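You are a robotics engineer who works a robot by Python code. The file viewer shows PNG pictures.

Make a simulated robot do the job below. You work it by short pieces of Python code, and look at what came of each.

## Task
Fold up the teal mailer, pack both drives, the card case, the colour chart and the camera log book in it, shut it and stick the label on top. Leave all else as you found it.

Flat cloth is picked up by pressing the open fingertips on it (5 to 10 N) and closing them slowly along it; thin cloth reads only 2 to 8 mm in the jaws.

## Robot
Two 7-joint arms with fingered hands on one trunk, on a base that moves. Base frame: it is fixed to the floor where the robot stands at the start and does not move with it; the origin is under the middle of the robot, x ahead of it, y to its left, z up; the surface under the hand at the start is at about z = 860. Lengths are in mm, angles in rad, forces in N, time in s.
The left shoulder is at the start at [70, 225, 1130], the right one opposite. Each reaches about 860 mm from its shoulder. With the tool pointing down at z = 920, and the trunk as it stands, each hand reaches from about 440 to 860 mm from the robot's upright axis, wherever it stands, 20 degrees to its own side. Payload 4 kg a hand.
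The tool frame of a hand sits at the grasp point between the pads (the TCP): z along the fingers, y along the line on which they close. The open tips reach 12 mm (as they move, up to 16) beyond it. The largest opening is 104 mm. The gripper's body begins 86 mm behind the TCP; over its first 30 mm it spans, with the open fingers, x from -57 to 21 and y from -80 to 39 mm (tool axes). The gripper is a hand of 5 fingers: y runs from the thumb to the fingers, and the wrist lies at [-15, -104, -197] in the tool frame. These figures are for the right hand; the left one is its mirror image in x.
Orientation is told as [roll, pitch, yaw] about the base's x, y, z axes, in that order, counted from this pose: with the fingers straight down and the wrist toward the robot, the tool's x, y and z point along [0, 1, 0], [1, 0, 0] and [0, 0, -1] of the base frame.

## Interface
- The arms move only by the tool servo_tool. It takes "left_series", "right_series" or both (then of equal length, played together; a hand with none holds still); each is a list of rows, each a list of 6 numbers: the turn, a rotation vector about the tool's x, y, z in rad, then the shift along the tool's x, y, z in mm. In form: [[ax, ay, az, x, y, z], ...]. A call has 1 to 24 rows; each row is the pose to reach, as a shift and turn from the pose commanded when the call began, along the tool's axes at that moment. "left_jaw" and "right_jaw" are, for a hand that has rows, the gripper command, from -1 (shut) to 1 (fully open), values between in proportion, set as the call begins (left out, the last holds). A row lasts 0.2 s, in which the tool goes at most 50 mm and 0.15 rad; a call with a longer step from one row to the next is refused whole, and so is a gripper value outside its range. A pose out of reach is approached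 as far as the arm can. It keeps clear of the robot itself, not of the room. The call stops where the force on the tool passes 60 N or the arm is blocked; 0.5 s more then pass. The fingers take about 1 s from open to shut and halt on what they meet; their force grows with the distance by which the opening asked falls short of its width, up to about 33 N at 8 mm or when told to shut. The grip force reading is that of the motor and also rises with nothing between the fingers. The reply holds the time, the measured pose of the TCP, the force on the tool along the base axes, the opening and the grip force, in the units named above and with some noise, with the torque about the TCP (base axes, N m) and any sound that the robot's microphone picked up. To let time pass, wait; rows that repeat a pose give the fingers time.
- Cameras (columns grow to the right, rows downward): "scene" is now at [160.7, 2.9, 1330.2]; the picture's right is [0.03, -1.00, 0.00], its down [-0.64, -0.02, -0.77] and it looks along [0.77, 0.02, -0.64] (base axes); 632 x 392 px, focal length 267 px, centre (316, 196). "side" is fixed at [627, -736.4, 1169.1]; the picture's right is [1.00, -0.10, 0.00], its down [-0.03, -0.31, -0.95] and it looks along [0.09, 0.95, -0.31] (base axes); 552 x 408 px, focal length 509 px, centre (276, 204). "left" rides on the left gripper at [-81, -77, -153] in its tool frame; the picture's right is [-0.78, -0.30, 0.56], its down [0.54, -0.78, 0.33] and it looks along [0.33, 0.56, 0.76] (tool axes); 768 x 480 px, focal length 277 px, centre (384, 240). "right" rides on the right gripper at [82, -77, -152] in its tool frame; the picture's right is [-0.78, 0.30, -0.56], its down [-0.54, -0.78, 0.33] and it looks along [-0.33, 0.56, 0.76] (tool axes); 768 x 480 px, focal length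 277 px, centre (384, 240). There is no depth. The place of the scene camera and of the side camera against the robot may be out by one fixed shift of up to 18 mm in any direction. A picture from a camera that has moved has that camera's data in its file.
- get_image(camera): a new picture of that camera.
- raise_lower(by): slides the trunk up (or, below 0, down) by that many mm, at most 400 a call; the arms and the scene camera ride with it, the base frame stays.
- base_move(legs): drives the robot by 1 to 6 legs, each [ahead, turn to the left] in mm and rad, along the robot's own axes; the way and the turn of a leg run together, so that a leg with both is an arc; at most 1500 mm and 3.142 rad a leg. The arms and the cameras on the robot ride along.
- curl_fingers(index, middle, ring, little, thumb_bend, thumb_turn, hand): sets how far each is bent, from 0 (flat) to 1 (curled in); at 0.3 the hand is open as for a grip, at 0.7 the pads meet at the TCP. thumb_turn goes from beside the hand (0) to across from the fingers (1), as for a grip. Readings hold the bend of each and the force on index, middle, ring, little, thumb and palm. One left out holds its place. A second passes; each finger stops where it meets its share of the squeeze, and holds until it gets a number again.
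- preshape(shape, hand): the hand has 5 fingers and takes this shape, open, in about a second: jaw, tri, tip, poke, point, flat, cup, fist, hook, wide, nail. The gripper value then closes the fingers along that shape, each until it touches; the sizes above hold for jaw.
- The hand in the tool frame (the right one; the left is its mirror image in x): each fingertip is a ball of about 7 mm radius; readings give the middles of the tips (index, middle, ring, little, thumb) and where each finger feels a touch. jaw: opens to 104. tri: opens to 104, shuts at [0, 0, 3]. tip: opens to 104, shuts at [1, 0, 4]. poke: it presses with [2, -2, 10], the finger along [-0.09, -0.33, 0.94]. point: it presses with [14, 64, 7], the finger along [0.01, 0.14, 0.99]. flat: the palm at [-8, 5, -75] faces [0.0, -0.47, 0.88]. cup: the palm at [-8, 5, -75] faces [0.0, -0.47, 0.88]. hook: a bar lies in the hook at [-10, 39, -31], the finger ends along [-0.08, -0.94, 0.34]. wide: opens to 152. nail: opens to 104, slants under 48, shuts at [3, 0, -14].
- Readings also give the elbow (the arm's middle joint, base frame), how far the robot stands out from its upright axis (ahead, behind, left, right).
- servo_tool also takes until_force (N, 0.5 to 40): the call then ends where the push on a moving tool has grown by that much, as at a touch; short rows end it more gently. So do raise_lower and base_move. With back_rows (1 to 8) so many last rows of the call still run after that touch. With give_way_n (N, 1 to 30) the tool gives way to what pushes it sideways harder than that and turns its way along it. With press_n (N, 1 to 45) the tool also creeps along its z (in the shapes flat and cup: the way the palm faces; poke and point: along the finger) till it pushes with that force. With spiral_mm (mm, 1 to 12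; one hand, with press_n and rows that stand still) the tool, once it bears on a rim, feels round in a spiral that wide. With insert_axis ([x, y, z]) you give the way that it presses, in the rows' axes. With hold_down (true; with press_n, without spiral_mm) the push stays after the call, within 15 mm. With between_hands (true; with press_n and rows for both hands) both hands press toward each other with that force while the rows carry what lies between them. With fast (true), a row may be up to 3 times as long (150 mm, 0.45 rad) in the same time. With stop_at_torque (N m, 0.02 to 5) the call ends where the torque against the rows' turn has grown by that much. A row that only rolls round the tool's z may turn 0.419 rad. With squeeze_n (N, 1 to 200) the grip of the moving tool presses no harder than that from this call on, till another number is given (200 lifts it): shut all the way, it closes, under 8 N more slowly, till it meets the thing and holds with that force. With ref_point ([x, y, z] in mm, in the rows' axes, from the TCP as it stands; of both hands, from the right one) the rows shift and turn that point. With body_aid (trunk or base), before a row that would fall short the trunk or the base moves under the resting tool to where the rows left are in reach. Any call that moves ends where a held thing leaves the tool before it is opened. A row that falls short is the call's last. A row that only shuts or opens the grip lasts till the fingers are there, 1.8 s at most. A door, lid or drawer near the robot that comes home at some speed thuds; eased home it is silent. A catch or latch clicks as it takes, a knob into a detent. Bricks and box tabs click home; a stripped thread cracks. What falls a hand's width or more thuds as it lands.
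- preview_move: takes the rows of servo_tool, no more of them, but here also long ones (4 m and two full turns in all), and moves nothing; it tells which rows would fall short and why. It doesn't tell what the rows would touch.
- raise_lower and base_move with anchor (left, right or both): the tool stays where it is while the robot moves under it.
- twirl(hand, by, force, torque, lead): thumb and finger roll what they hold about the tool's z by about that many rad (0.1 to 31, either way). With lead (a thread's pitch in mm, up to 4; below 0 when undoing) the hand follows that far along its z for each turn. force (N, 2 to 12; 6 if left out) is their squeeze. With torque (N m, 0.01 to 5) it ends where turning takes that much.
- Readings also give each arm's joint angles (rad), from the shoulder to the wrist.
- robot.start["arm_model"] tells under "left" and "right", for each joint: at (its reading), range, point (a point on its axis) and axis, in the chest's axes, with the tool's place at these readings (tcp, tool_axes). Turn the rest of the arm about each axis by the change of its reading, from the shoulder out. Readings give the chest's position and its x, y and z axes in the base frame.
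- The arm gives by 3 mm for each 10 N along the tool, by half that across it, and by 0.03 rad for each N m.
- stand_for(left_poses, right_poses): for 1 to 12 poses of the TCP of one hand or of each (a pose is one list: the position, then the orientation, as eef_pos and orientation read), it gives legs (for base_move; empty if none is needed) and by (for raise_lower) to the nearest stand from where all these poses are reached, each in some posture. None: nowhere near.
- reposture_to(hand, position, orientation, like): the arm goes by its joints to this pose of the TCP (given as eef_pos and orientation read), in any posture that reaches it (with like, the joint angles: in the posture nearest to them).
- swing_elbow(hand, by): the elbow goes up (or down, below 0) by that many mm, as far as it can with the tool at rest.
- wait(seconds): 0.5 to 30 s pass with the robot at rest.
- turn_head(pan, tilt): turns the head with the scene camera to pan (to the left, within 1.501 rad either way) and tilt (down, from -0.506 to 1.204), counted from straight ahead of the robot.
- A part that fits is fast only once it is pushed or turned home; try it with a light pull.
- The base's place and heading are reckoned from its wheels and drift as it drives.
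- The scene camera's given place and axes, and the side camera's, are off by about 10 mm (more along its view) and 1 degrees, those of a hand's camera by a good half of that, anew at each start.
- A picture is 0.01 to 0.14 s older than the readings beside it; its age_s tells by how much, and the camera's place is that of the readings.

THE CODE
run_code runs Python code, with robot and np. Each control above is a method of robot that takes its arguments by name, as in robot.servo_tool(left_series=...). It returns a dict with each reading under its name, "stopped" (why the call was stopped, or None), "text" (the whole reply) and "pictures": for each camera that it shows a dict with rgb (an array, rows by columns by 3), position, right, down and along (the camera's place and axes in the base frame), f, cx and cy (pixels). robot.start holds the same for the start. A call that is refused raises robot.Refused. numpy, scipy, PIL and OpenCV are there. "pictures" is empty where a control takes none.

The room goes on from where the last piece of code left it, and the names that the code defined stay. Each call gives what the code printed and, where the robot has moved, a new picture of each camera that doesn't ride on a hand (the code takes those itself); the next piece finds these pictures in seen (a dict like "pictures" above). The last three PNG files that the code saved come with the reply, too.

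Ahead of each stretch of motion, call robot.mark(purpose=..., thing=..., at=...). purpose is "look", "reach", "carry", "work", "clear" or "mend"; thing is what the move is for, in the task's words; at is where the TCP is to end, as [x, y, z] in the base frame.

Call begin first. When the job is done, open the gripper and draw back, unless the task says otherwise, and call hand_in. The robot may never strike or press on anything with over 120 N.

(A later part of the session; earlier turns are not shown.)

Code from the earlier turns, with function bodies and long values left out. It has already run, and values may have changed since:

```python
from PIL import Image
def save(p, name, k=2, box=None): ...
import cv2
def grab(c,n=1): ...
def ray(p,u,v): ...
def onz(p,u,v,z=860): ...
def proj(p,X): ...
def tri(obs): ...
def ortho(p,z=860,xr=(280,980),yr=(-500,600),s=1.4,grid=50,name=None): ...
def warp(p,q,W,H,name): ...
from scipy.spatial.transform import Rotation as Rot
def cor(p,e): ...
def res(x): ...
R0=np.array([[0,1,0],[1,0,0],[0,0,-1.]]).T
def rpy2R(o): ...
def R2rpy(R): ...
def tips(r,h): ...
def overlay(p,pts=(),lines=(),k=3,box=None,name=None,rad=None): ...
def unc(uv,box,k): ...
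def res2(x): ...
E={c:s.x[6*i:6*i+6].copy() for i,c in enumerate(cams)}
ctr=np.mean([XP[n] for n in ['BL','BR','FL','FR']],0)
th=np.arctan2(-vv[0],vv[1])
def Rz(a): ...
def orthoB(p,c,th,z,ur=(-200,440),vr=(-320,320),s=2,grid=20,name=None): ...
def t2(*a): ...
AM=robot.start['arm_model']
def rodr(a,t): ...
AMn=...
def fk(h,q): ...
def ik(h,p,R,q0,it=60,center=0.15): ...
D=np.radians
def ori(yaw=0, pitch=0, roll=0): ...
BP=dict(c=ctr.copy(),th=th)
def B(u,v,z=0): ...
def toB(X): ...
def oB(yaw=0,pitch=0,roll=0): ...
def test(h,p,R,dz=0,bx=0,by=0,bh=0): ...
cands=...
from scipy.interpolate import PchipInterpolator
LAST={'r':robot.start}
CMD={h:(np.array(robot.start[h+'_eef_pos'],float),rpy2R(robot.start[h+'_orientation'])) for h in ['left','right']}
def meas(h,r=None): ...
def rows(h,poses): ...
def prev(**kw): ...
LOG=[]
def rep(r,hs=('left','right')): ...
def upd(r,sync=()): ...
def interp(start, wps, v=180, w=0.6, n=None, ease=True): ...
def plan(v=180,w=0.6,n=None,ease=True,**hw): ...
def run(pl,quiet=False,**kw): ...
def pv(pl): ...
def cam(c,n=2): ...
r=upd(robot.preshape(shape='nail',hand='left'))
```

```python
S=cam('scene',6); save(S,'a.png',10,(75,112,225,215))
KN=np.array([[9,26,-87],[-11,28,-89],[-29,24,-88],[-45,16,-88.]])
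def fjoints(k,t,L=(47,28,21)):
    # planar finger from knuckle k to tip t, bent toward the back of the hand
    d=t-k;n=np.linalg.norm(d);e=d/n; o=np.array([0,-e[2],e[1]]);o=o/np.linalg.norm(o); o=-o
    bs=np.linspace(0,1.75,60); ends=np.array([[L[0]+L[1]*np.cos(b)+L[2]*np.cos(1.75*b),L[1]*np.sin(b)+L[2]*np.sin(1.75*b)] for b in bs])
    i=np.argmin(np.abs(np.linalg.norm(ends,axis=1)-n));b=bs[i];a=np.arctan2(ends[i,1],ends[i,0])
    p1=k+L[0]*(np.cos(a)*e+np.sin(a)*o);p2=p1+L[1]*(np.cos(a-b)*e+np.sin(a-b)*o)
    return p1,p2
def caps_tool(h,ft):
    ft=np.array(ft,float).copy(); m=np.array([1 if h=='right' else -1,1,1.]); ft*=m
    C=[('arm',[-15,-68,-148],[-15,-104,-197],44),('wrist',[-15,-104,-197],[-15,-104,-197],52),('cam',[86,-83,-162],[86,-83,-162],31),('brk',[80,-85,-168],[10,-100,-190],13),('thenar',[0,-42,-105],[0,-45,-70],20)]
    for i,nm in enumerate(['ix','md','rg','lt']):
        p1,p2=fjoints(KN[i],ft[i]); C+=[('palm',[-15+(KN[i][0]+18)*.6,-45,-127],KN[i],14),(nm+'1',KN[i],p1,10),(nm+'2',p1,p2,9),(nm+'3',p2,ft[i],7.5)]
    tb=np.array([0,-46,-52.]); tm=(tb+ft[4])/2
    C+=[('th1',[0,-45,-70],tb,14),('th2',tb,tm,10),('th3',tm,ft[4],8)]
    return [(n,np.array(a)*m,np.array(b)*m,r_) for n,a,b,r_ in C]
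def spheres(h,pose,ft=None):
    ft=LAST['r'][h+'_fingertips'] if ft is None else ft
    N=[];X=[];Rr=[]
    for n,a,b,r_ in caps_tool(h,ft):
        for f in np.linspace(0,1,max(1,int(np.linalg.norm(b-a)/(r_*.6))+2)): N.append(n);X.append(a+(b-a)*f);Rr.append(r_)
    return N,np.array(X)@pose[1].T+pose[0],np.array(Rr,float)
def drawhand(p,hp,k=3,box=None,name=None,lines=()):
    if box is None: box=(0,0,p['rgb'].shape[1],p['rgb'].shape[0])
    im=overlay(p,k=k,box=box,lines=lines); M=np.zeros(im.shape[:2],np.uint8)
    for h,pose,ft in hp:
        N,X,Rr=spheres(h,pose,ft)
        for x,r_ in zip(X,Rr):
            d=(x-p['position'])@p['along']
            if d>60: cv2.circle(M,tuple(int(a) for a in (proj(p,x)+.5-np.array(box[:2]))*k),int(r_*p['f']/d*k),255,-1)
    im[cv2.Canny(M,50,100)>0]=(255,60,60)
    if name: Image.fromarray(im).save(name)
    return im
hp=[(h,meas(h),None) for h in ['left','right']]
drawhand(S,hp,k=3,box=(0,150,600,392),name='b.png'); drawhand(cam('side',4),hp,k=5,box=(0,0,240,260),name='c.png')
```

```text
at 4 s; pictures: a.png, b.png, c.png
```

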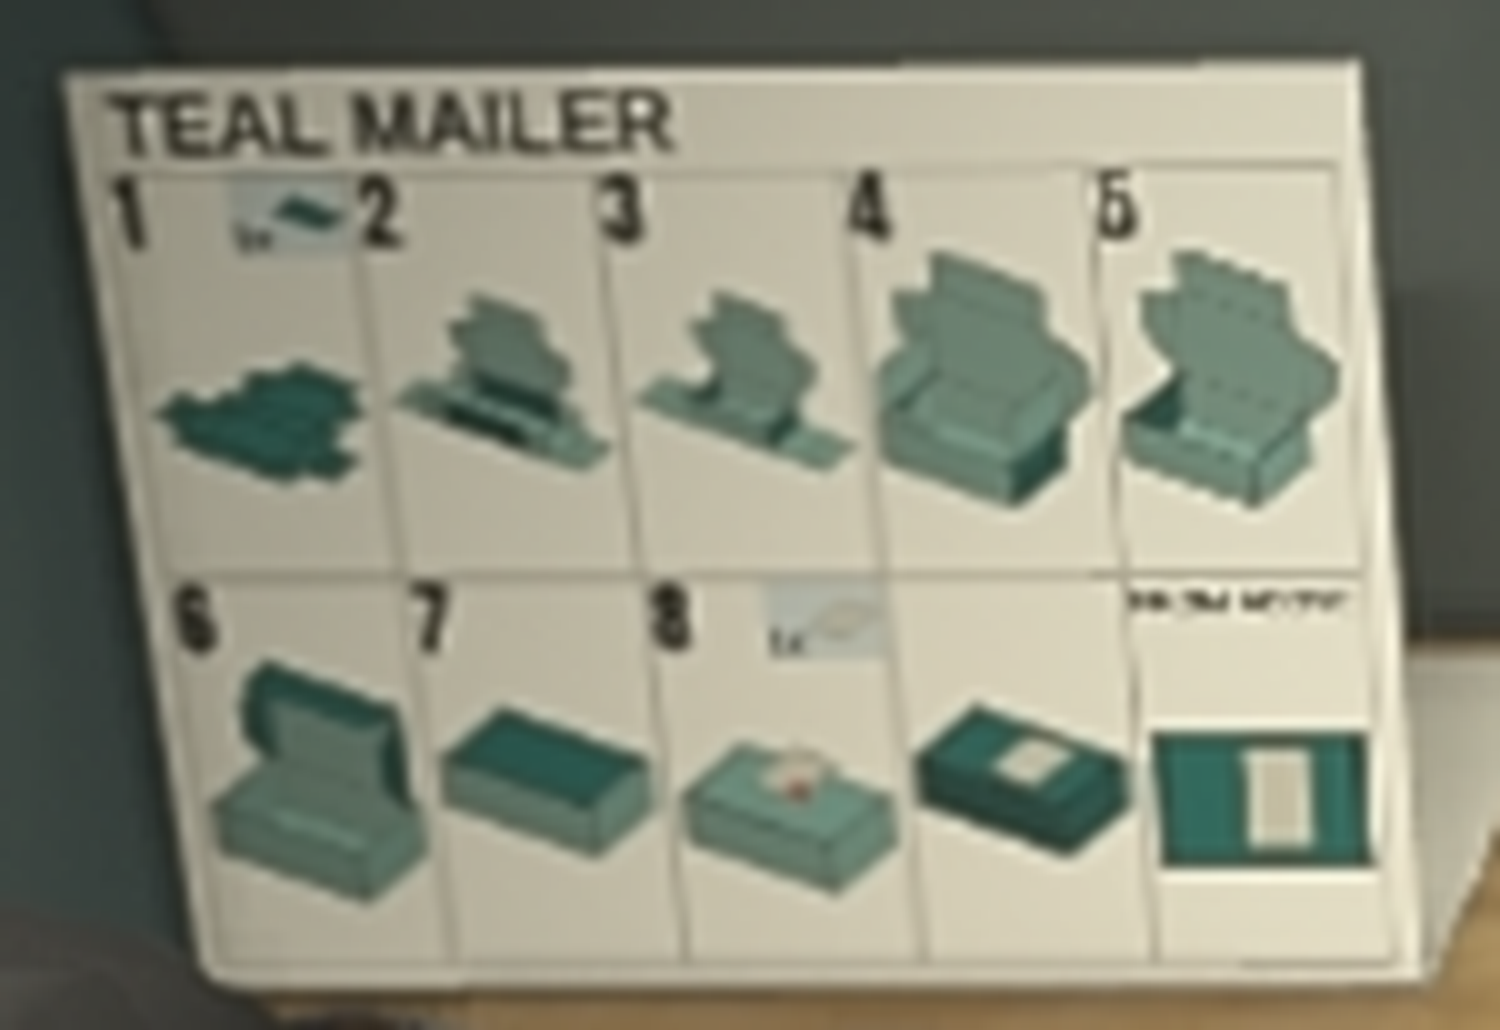

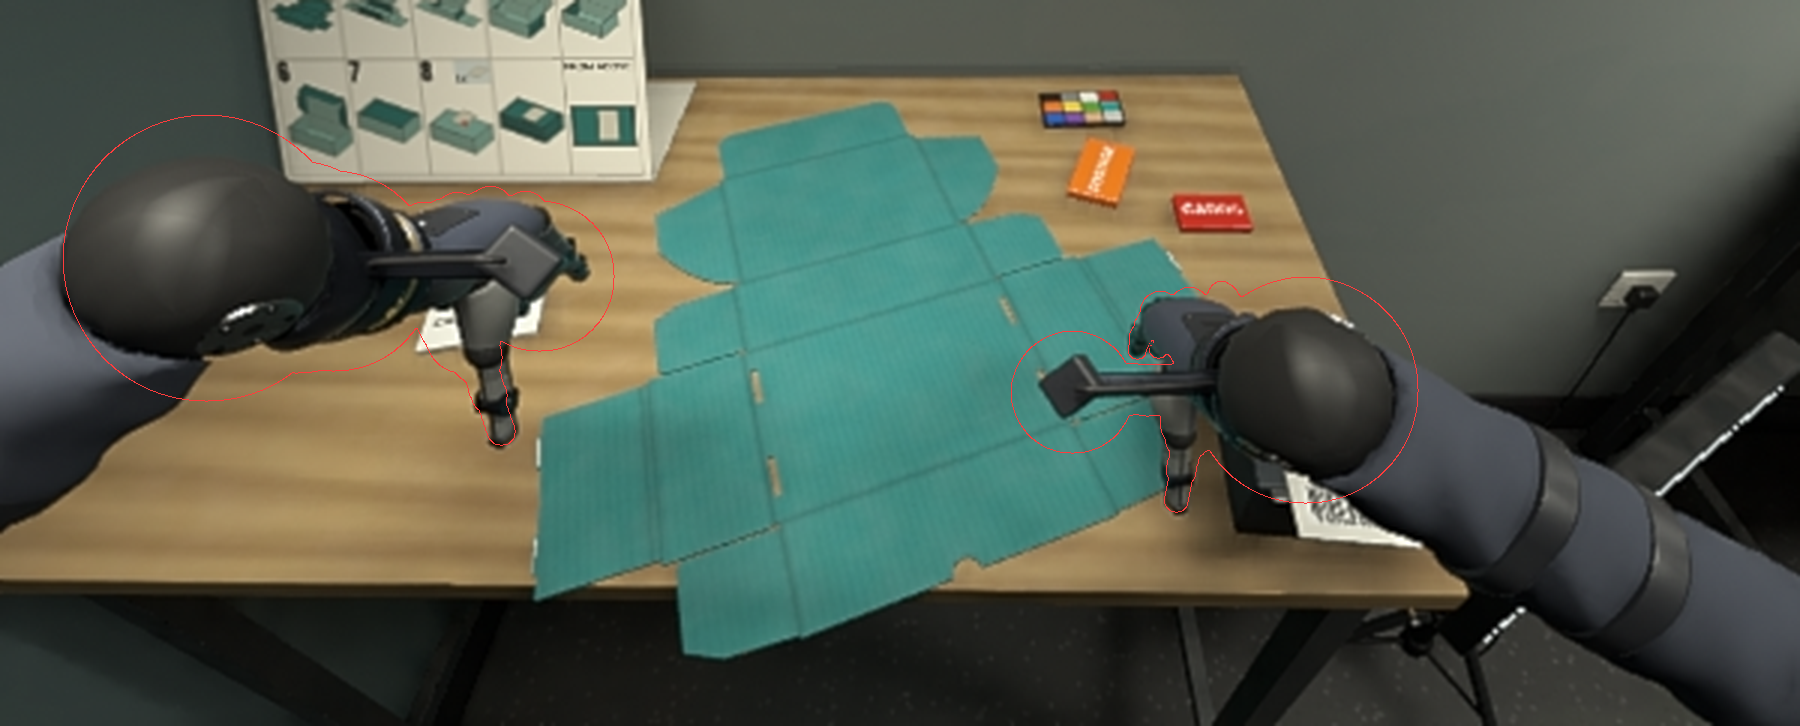

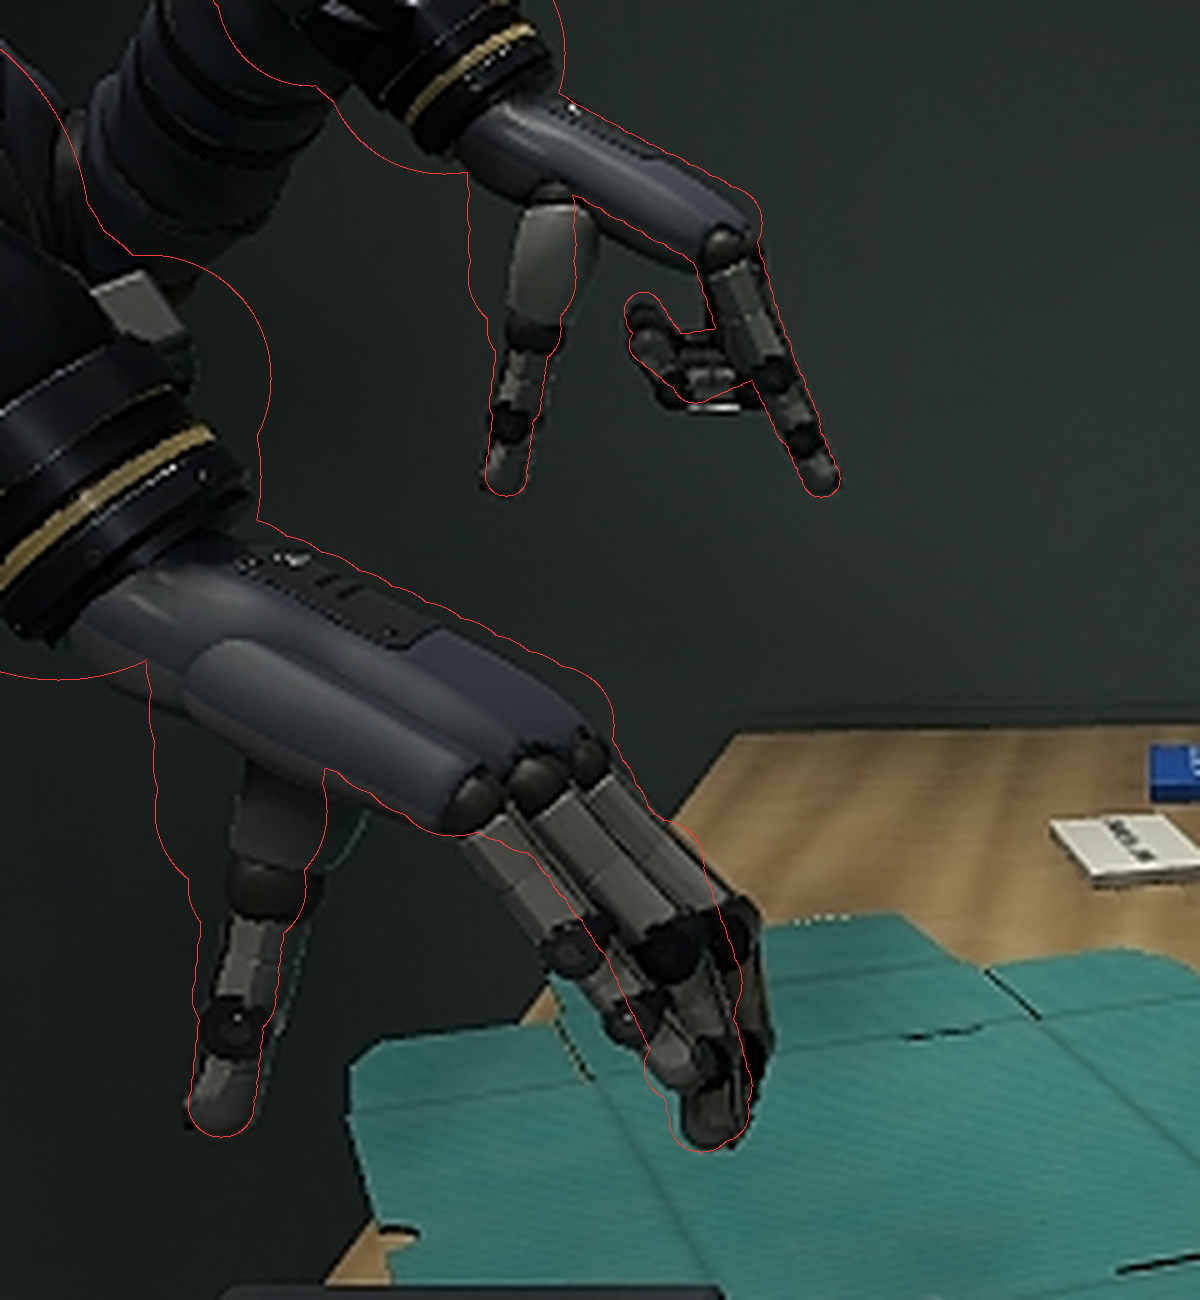

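```python
KN=np.array([[9,26,-87],[-11,27,-89],[-29,22,-88],[-45,14,-88.]])
def caps_tool(h,ft):
    ft=np.array(ft,float).copy(); m=np.array([1 if h=='right' else -1,1,1.]); ft*=m
    C=[('arm',[-15,-76,-158],[-15,-104,-197],38),('wrist',[-15,-104,-197],[-15,-104,-197],46),('cam',[84,-80,-157],[84,-80,-157],20),('brk',[80,-83,-163],[10,-92,-180],9)]
    for i,nm in enumerate(['ix','md','rg','lt']):
        p1,p2=fjoints(KN[i],ft[i],(50,30,22) if i<3 else (43,25,19)); C+=[('palm',[-15+(KN[i][0]+18)*.6,-48,-127],KN[i],12),(nm+'1',KN[i],p1,10),(nm+'2',p1,p2,9),(nm+'3',p2,ft[i],7.5)]
    t0=np.array([0,-33,-100.]); p1,p2=fjoints(t0*[1,-1,1],ft[4]*[1,-1,1],(51,33,23)); p1=p1*[1,-1,1];p2=p2*[1,-1,1]
    C+=[('th1',t0,t0*.3+p1*.7,15),('th2',p1,p2,9.5),('th3',p2,ft[4],7.5)]
    return [(n,np.array(a)*m,np.array(b)*m,r_) for n,a,b,r_ in C]
def hh(pl,pr,fl=None,fr=None):
    N1,X1,r1=spheres('left',pl,fl);N2,X2,r2=spheres('right',pr,fr)
    d=np.linalg.norm(X1[:,None]-X2[None],axis=2)-r1[:,None]-r2[None]; i,j=np.unravel_index(d.argmin(),d.shape); return round(float(d[i,j])),N1[i],N2[j]
def jaw(g): return float(np.clip(g/52-1,-1,1))
def at(h,X,R,tip,ft=None):
    # TCP pose that puts a fingertip's middle at X
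    ft=np.array(LAST['r'][h+'_fingertips'] if ft is None else ft)
    return (np.array(X)-R@ft[tip],R)
RL=oB(-30,30); RRr=oB(35)
ftn=np.array(LAST['r']['left_fingertips']); ftn[0]=[-2,27,-8]; ftn[4]=[-2,-27,-8]
pl=plan(left=[(B(-110,175,120),oB(-26,16)),at('left',B(-184,112,12),RL,4,ftn)],right=[(B(-50,-75,75),oB(15)),(B(10,-25,24),RRr)])
print(len(pl['left']),min(hh(a,b,ftn) for a,b in zip(pl['left'],pl['right'])))
ok=pv(pl)
for a in (0,45,90,120):
    t=D(a); X=B(-82-68*np.cos(t)-8*np.sin(t),103,68*np.sin(t)-8*np.cos(t)); ps=at('left',X,oB(-30,30-a/12),4,ftn); print(a,hh(ps,(B(10,-25,12),RRr),ftn),prev(left=[pl['left'][-1],ps])[:150])
```

```text
10 (102, 'ix1', 'cam')
left hand would fall short: row 4, 5, 6, 7 (row 4: joint 4 at its end (1 is at the shoulder); short by 36.0 mm and 0.07 rad; another posture of the arm reaches the last pose; with body_aid the robot looks for a place from which the rows are in reach)
0 (97, 'ix1', 'cam') every row is in reach
left fingertips at the last pose, as now bent (base frame): [[452.0, 86.0, 885.0], [378.0, 109.0, 897.0], [373.0, 126.0, 902.0],
45 (63, 'ix1', 'cam') every row is in reach
left fingertips at the last pose, as now bent (base frame): [[468.0, 91.0, 931.0], [394.0, 114.0, 948.0], [390.0, 131.0, 953.0],
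90 (62, 'palm', 'cam') every row is in reach
left fingertips at the last pose, as now bent (base frame): [[512.0, 107.0, 951.0], [440.0, 129.0, 973.0], [436.0, 146.0, 978.0]
120 (56, 'ix2', 'palm') every row is in reach
left fingertips at the last pose, as now bent (base frame): [[546.0, 119.0, 942.0], [475.0, 141.0, 967.0], [471.0, 158.0, 973.0]
at 4 s; pictures: scene, side
```

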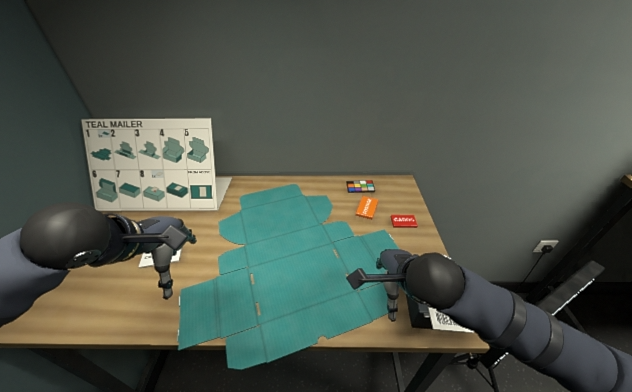

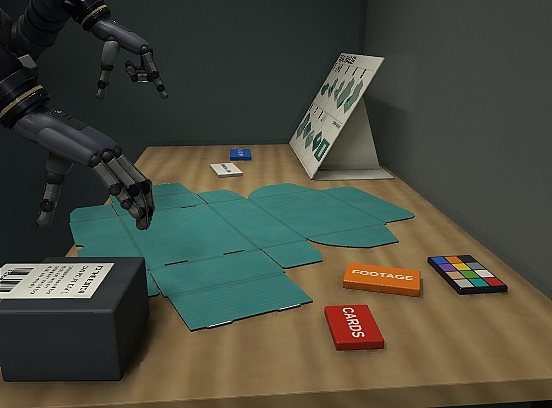

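```python
pl=plan(left=[(B(-35,170,95),oB(-24,7)),(B(-100,120,48),oB(-28,22)),at('left',B(-184,112,12),RL,4,ftn)],right=[(B(-50,-70,75),oB(15)),(B(5,-10,22),RRr)])
print(len(pl['left']),min(hh(a,b,ftn) for a,b in zip(pl['left'],pl['right'])), min((lambda s:(s[1][:,2]-s[2]).min())(spheres('left',p,ftn)) for p in pl['left'][:-2]))
if pv(pl):
    robot.mark(purpose='reach',thing='teal mailer, front wall',at=pl['left'][-1][0].round().tolist())
    r=run(pl,left_jaw=jaw(38),right_jaw=jaw(80))
    print(r['left_fingertips'],r['left_bend'],r['right_fingertips'])
    hp=[(h,meas(h),None) for h in ['left','right']]
    save(cam('left'),'l.png',2); save(cam('right'),'r.png',2); drawhand(cam('side',4),hp,k=5,box=(0,70,280,280),name='c.png')
```

```text
10 (89, 'ix1', 'cam') 881.0449476235212
every row is in reach
t 6.4 stopped: None
L B [-157.6   98.7   20.3] rpy [ -0.2 -30.3  -9.5] F(B) [-0.8  0.8  0. ] gap 37.7 ff [0.0, 0.1, 0.0, 0.0, 0.0, 0.0] q [-0.2  0.6 -0.9  2.2 -0.9 -0.9  1.3]
R B [  6.8 -11.   22.1] rpy [ 0.  -0.3 55.3] F(B) [-0.2 -0.   0.2] gap 79.4 ff [0.1, 0.1, 0.1, 0.0, 0.0, 0.1] q [ 0.8  0.3 -1.2  1.4  0.9 -0.9 -0. ]
  > left joints allow a turn about the tool's z of: [5.411, -1.396]
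  > right joints allow a turn about the tool's z of: [1.745, -1.222]
[[-2.3, 26.2, -13.6], [8.9, -3.6, -47.1], [25.3, -7.1, -54.8], [37.0, -7.7, -61.9], [-1.3, -27.0, -15.1]] [0.66, 0.93, 0.95, 0.96, 0.45, 1.0] [[6.2, 46.9, 4.8], [-11.1, 47.3, 4.4], [-27.2, 48.1, 0.2], [-41.4, 44.9, -13.1], [-0.2, -47.8, 2.8]]
at 6 s; pictures: scene, side, l.png, r.png, c.png
```

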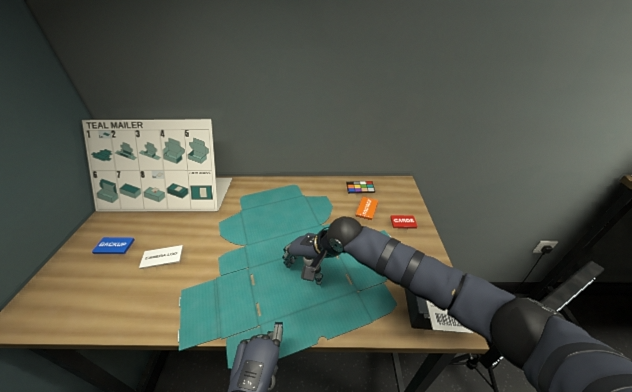

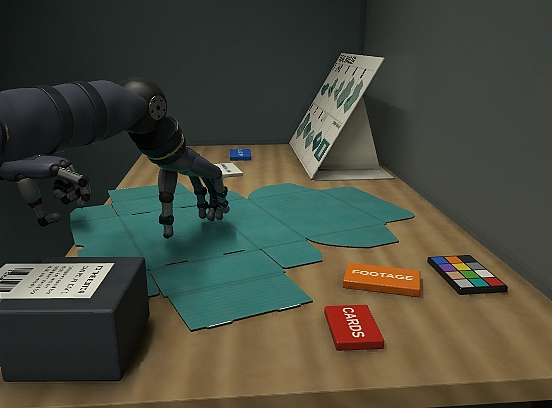

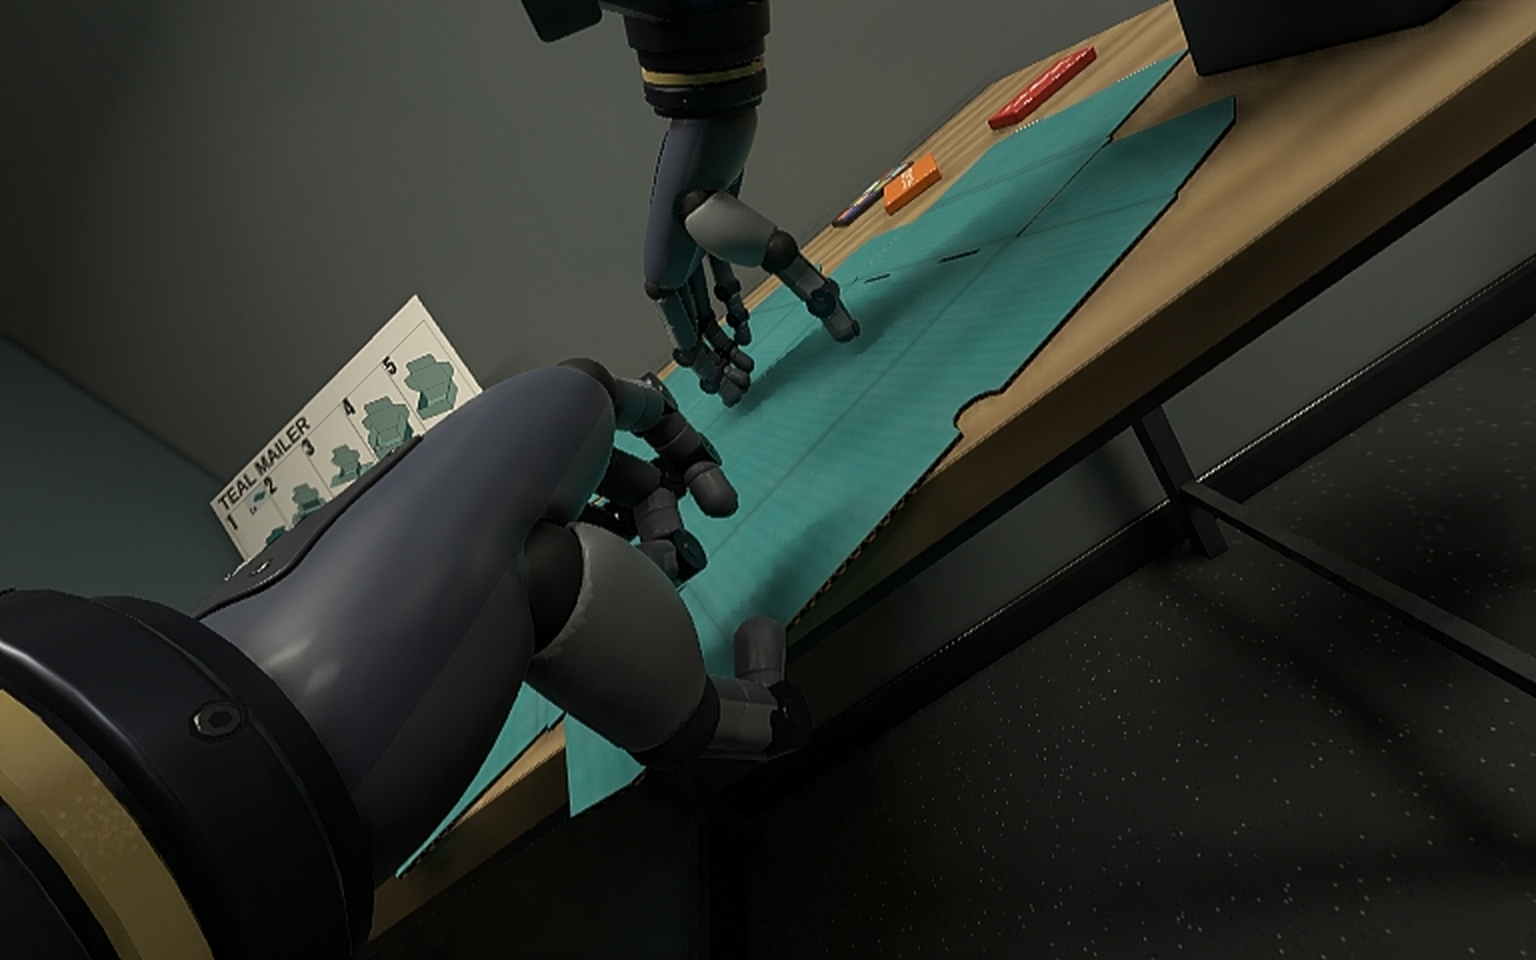

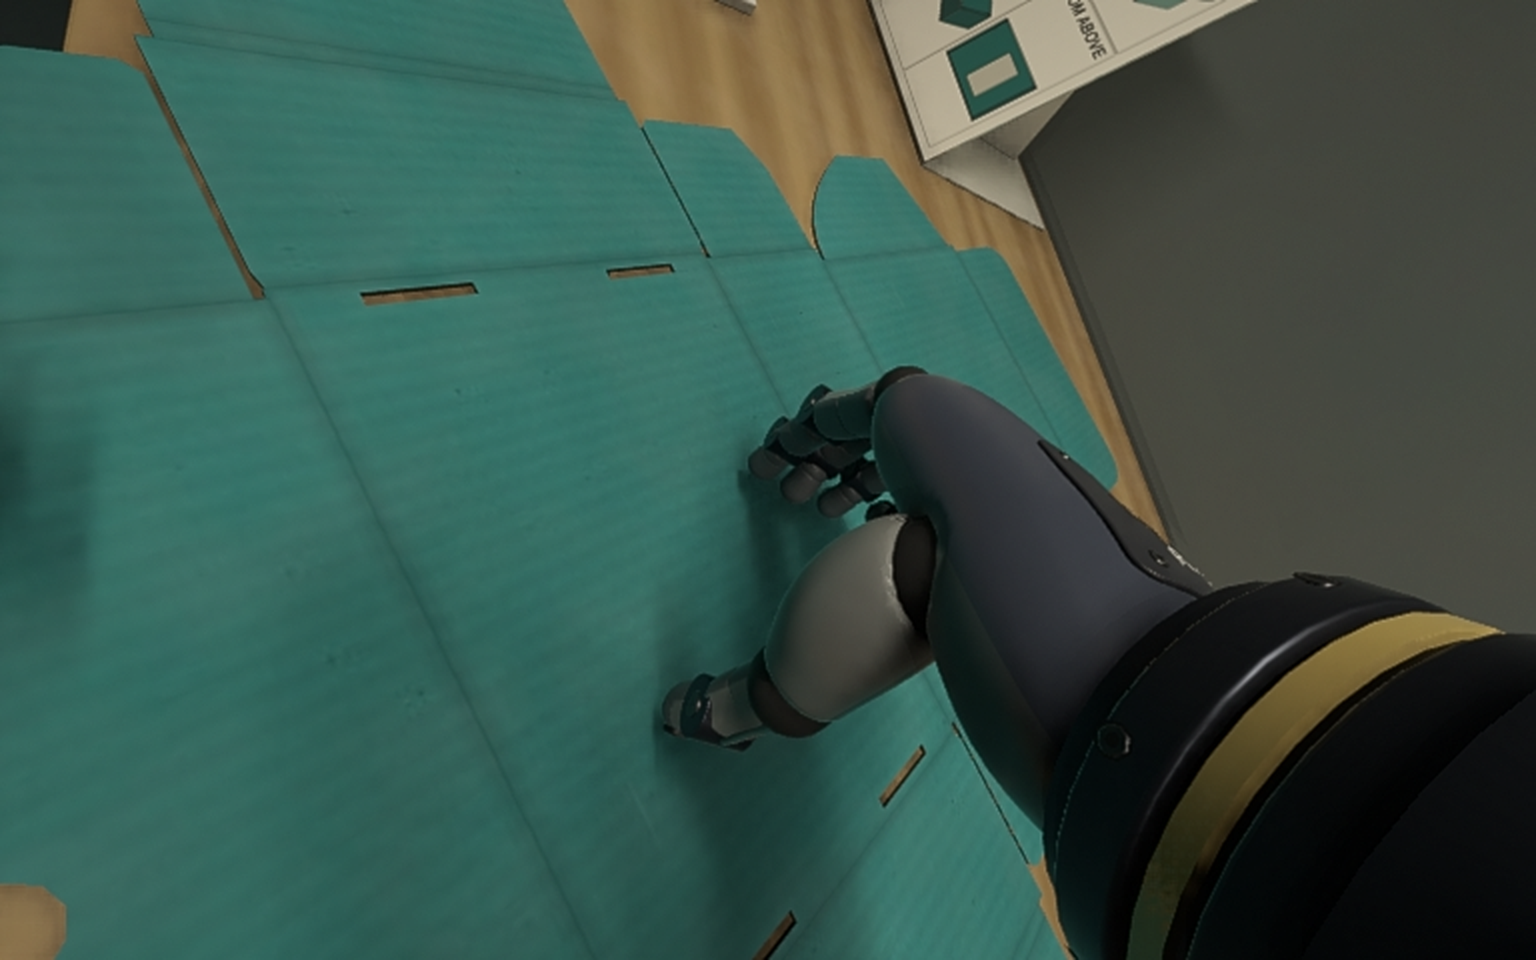

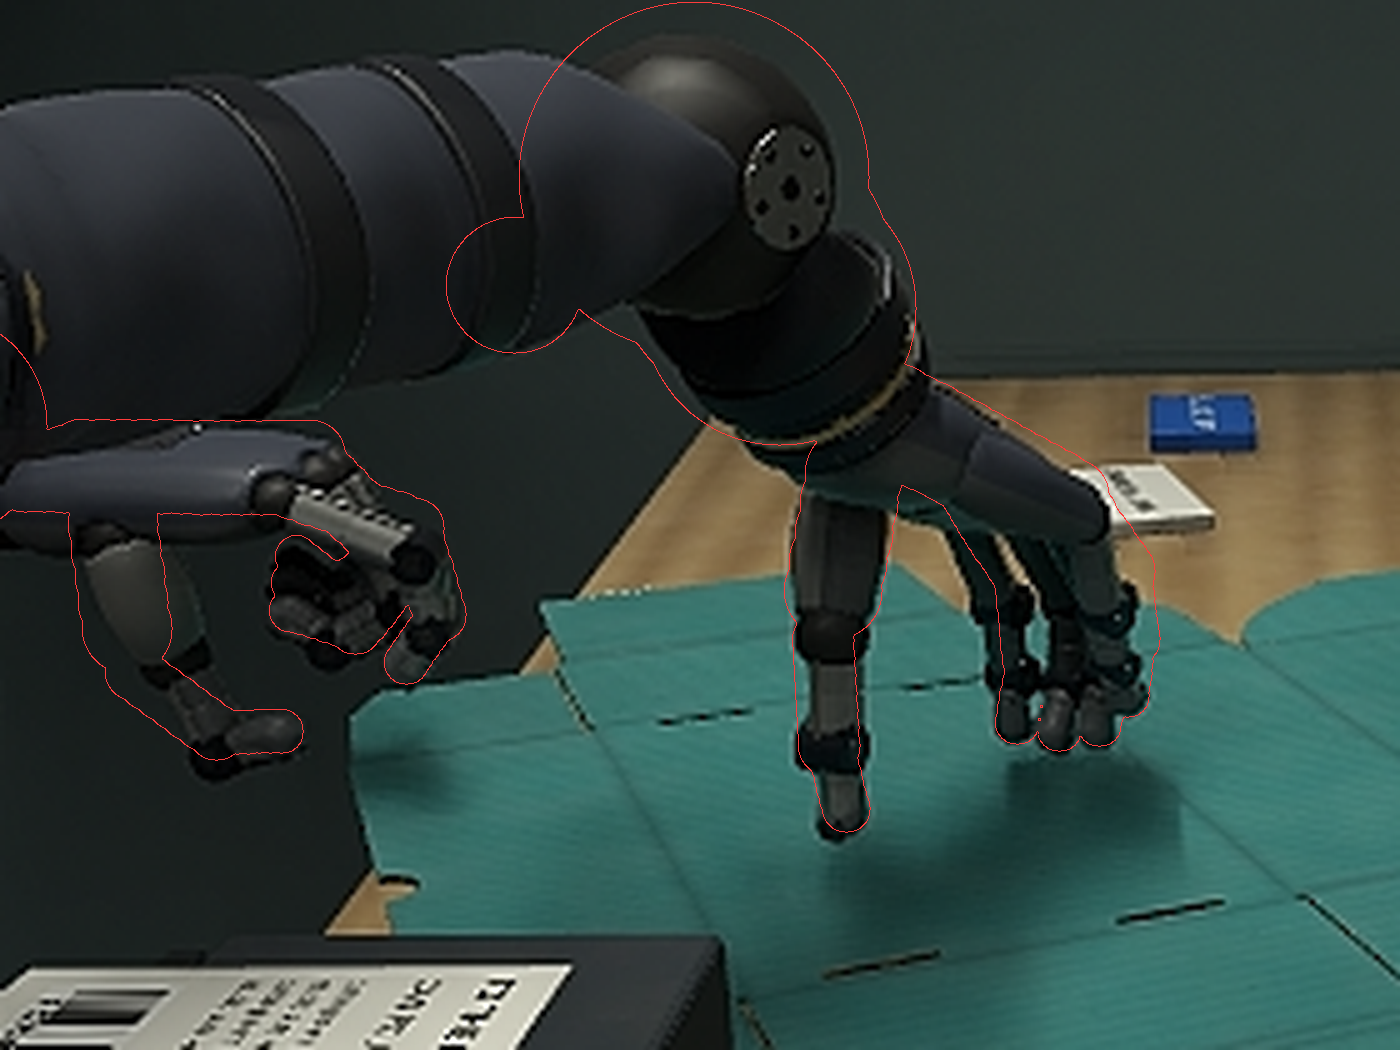

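```python
robot.mark(purpose='work',thing='teal mailer, hold the base down',at=B(5,-10,13).round().tolist())
p,R=CMD['right']
r=run({'right':[(p+[0,0,-3],R),(p+[0,0,-6],R)]+[(p+[0,0,-7],R)]*4},press_n=14,hold_down=True)
print(r['text'][-900:]); print(toB(tips(r,'right')))
a=overlay(cam('side',6),k=14,box=(20,190,100,250)); b=overlay(cam('left',4),k=7,box=(330,280,450,400))
Image.fromarray(np.hstack([a,b])).save('a.png')
```

```text
t 8.1 stopped: None
R B [ 7.3 -8.  13.2] rpy [-0.2 -0.7 55.2] F(B) [-2.6 -1.2 15.6] gap 77.5 ff [0.0, 10.0, 0.1, 0.0, 5.1, 0.0] q [ 0.8  0.2 -1.2  1.3  0.9 -0.9 -0. ]
  > left_mean force: [-0.02, -0.26, -0.02]
  > right_mean force: [-0.75, -1.13, 15.33]
  > right_touch: [-, [-8.8, 46.2, 11.7], -, -, [3.8, -54.3, 10.4]]
  > right joints allow a turn about the tool's z of: [1.571, -1.222]
n force: [-0.75, -1.13, 15.33]
right_still pressing with: 14
right_wrist_torque: [0.1, -0.12, -0.04]
right_finger_gap: 77.5
right_finger_force: 0.0
right_shape: jaw
right_bend: [0.4, 0.41, 0.39, 0.42, 0.4, 0.99]
right_finger forces: [0.0, 10.0, 0.1, 0.0, 5.1, 0.0]
right_fingertips: [[6.2, 46.9, 4.8], [-10.9, 45.7, 4.4], [-27.2, 48.1, 0.2], [-41.4, 44.9, -13.1], [-0.2, -47.8, 2.8]]
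right_touch: [-, [-8.8, 46.2, 11.7], -, -, [3.8, -54.3, 10.4]]
right_joint angles: [0.827, 0.244, -1.15, 1.326, 0.855, -0.902, -0.045]
right_elbow: [314.9, -288.1, 1086.7]
right joints allow a turn about the tool's z of: [1.571, -1.222]
trunk travel left (down, up): [-795.0, 145.0]
robot x, y, heading: [2.6, 3.2, -0.004]
stands out: [629.0, 270.0, 479.0, 365.0]
chest position: [-1.7, -0.5, 1299.5]
chest axes: [[1.0, -0.0001, 0.0018], [0.0001, 1.0, 0.0004], [-0.0018, -0.0004, 1.0]]
head pan, tilt: [0.026, 0.695]
[[ 42.25  23.89   8.94]
 [ 51.04   9.17   9.38]
 [ 62.28  -2.84  13.66]
 [ 67.62 -16.38  26.96]
 [-31.79 -35.53   9.83]]
at 8 s; pictures: scene, side, a.png
```

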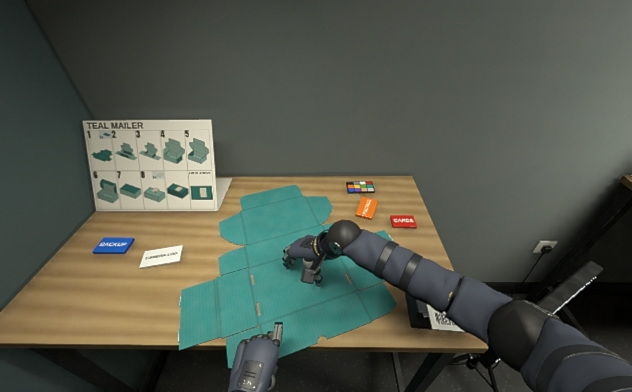

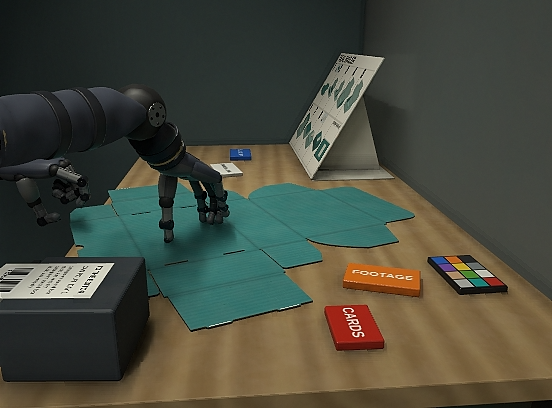

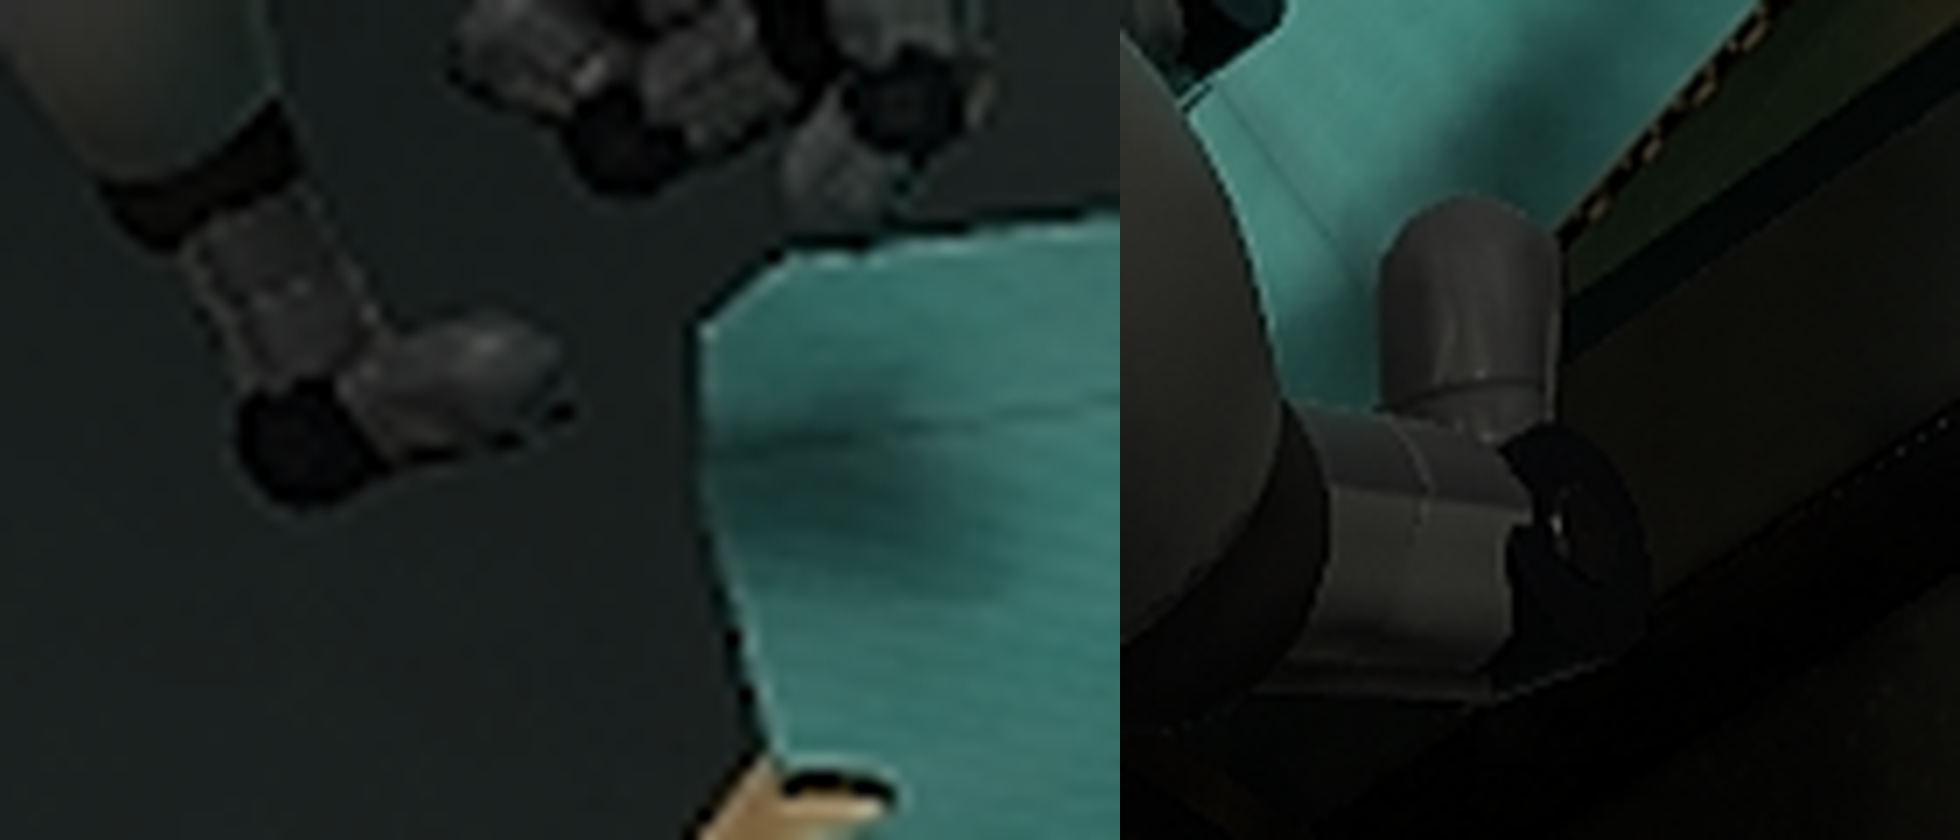

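```python
FT={'left':np.array(LAST['r']['left_fingertips'])}
def fw(a,s_=70,off=8.5,v=104):
    t=D(a); return B(-82-s_*np.cos(t)-off*np.sin(t),v,1+s_*np.sin(t)-off*np.cos(t))
wp=[at('left',B(-180,111,-6),RL,4),at('left',B(-168,108,-11),RL,4),at('left',B(-155,106,-9.5),RL,4)]+[at('left',fw(a,71),oB(-30,30-a/20),4) for a in (8,20,32,45,60)]
pl=plan(left=wp,v=70)
if pv(pl):
    robot.mark(purpose='work',thing='teal mailer, fold the front wall up',at=pl['left'][-1][0].round().tolist())
    pl['left']+= [pl['left'][-1]]*2
    r=run(pl); print(toB(tips(r,'left'))[4],toB(fw(60,71)))
    save(cam('left'),'l.png',2); save(cam('right'),'r.png',2)
```

```text
every row is in reach
t 11.2 stopped: None
L B [-97.4  89.4  57.8] rpy [  0.2 -27.   -9.6] F(B) [-2.2  0.6 -3.7] gap 37.6 ff [0.0, 0.0, 0.1, 0.0, 4.0, 0.0] q [ 0.   0.6 -0.9  2.2 -0.5 -1.   1.1]
  > left_mean force: [-2.27, -0.4, -3.77]
  > left_touch: [-, -, -, -, [0.9, -21.2, -16.0]]
  > right_mean force: [0.66, 0.24, 12.06]
  > right_touch: [-, [-9.5, 50.7, 11.7], -, -, [4.3, -54.3, 10.0]]
  > left joints allow a turn about the tool's z of: [5.411, -1.396]
[-124.59  102.96   60.05] [-124.86  104.     58.24]
at 11 s; pictures: scene, side, l.png, r.png
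```

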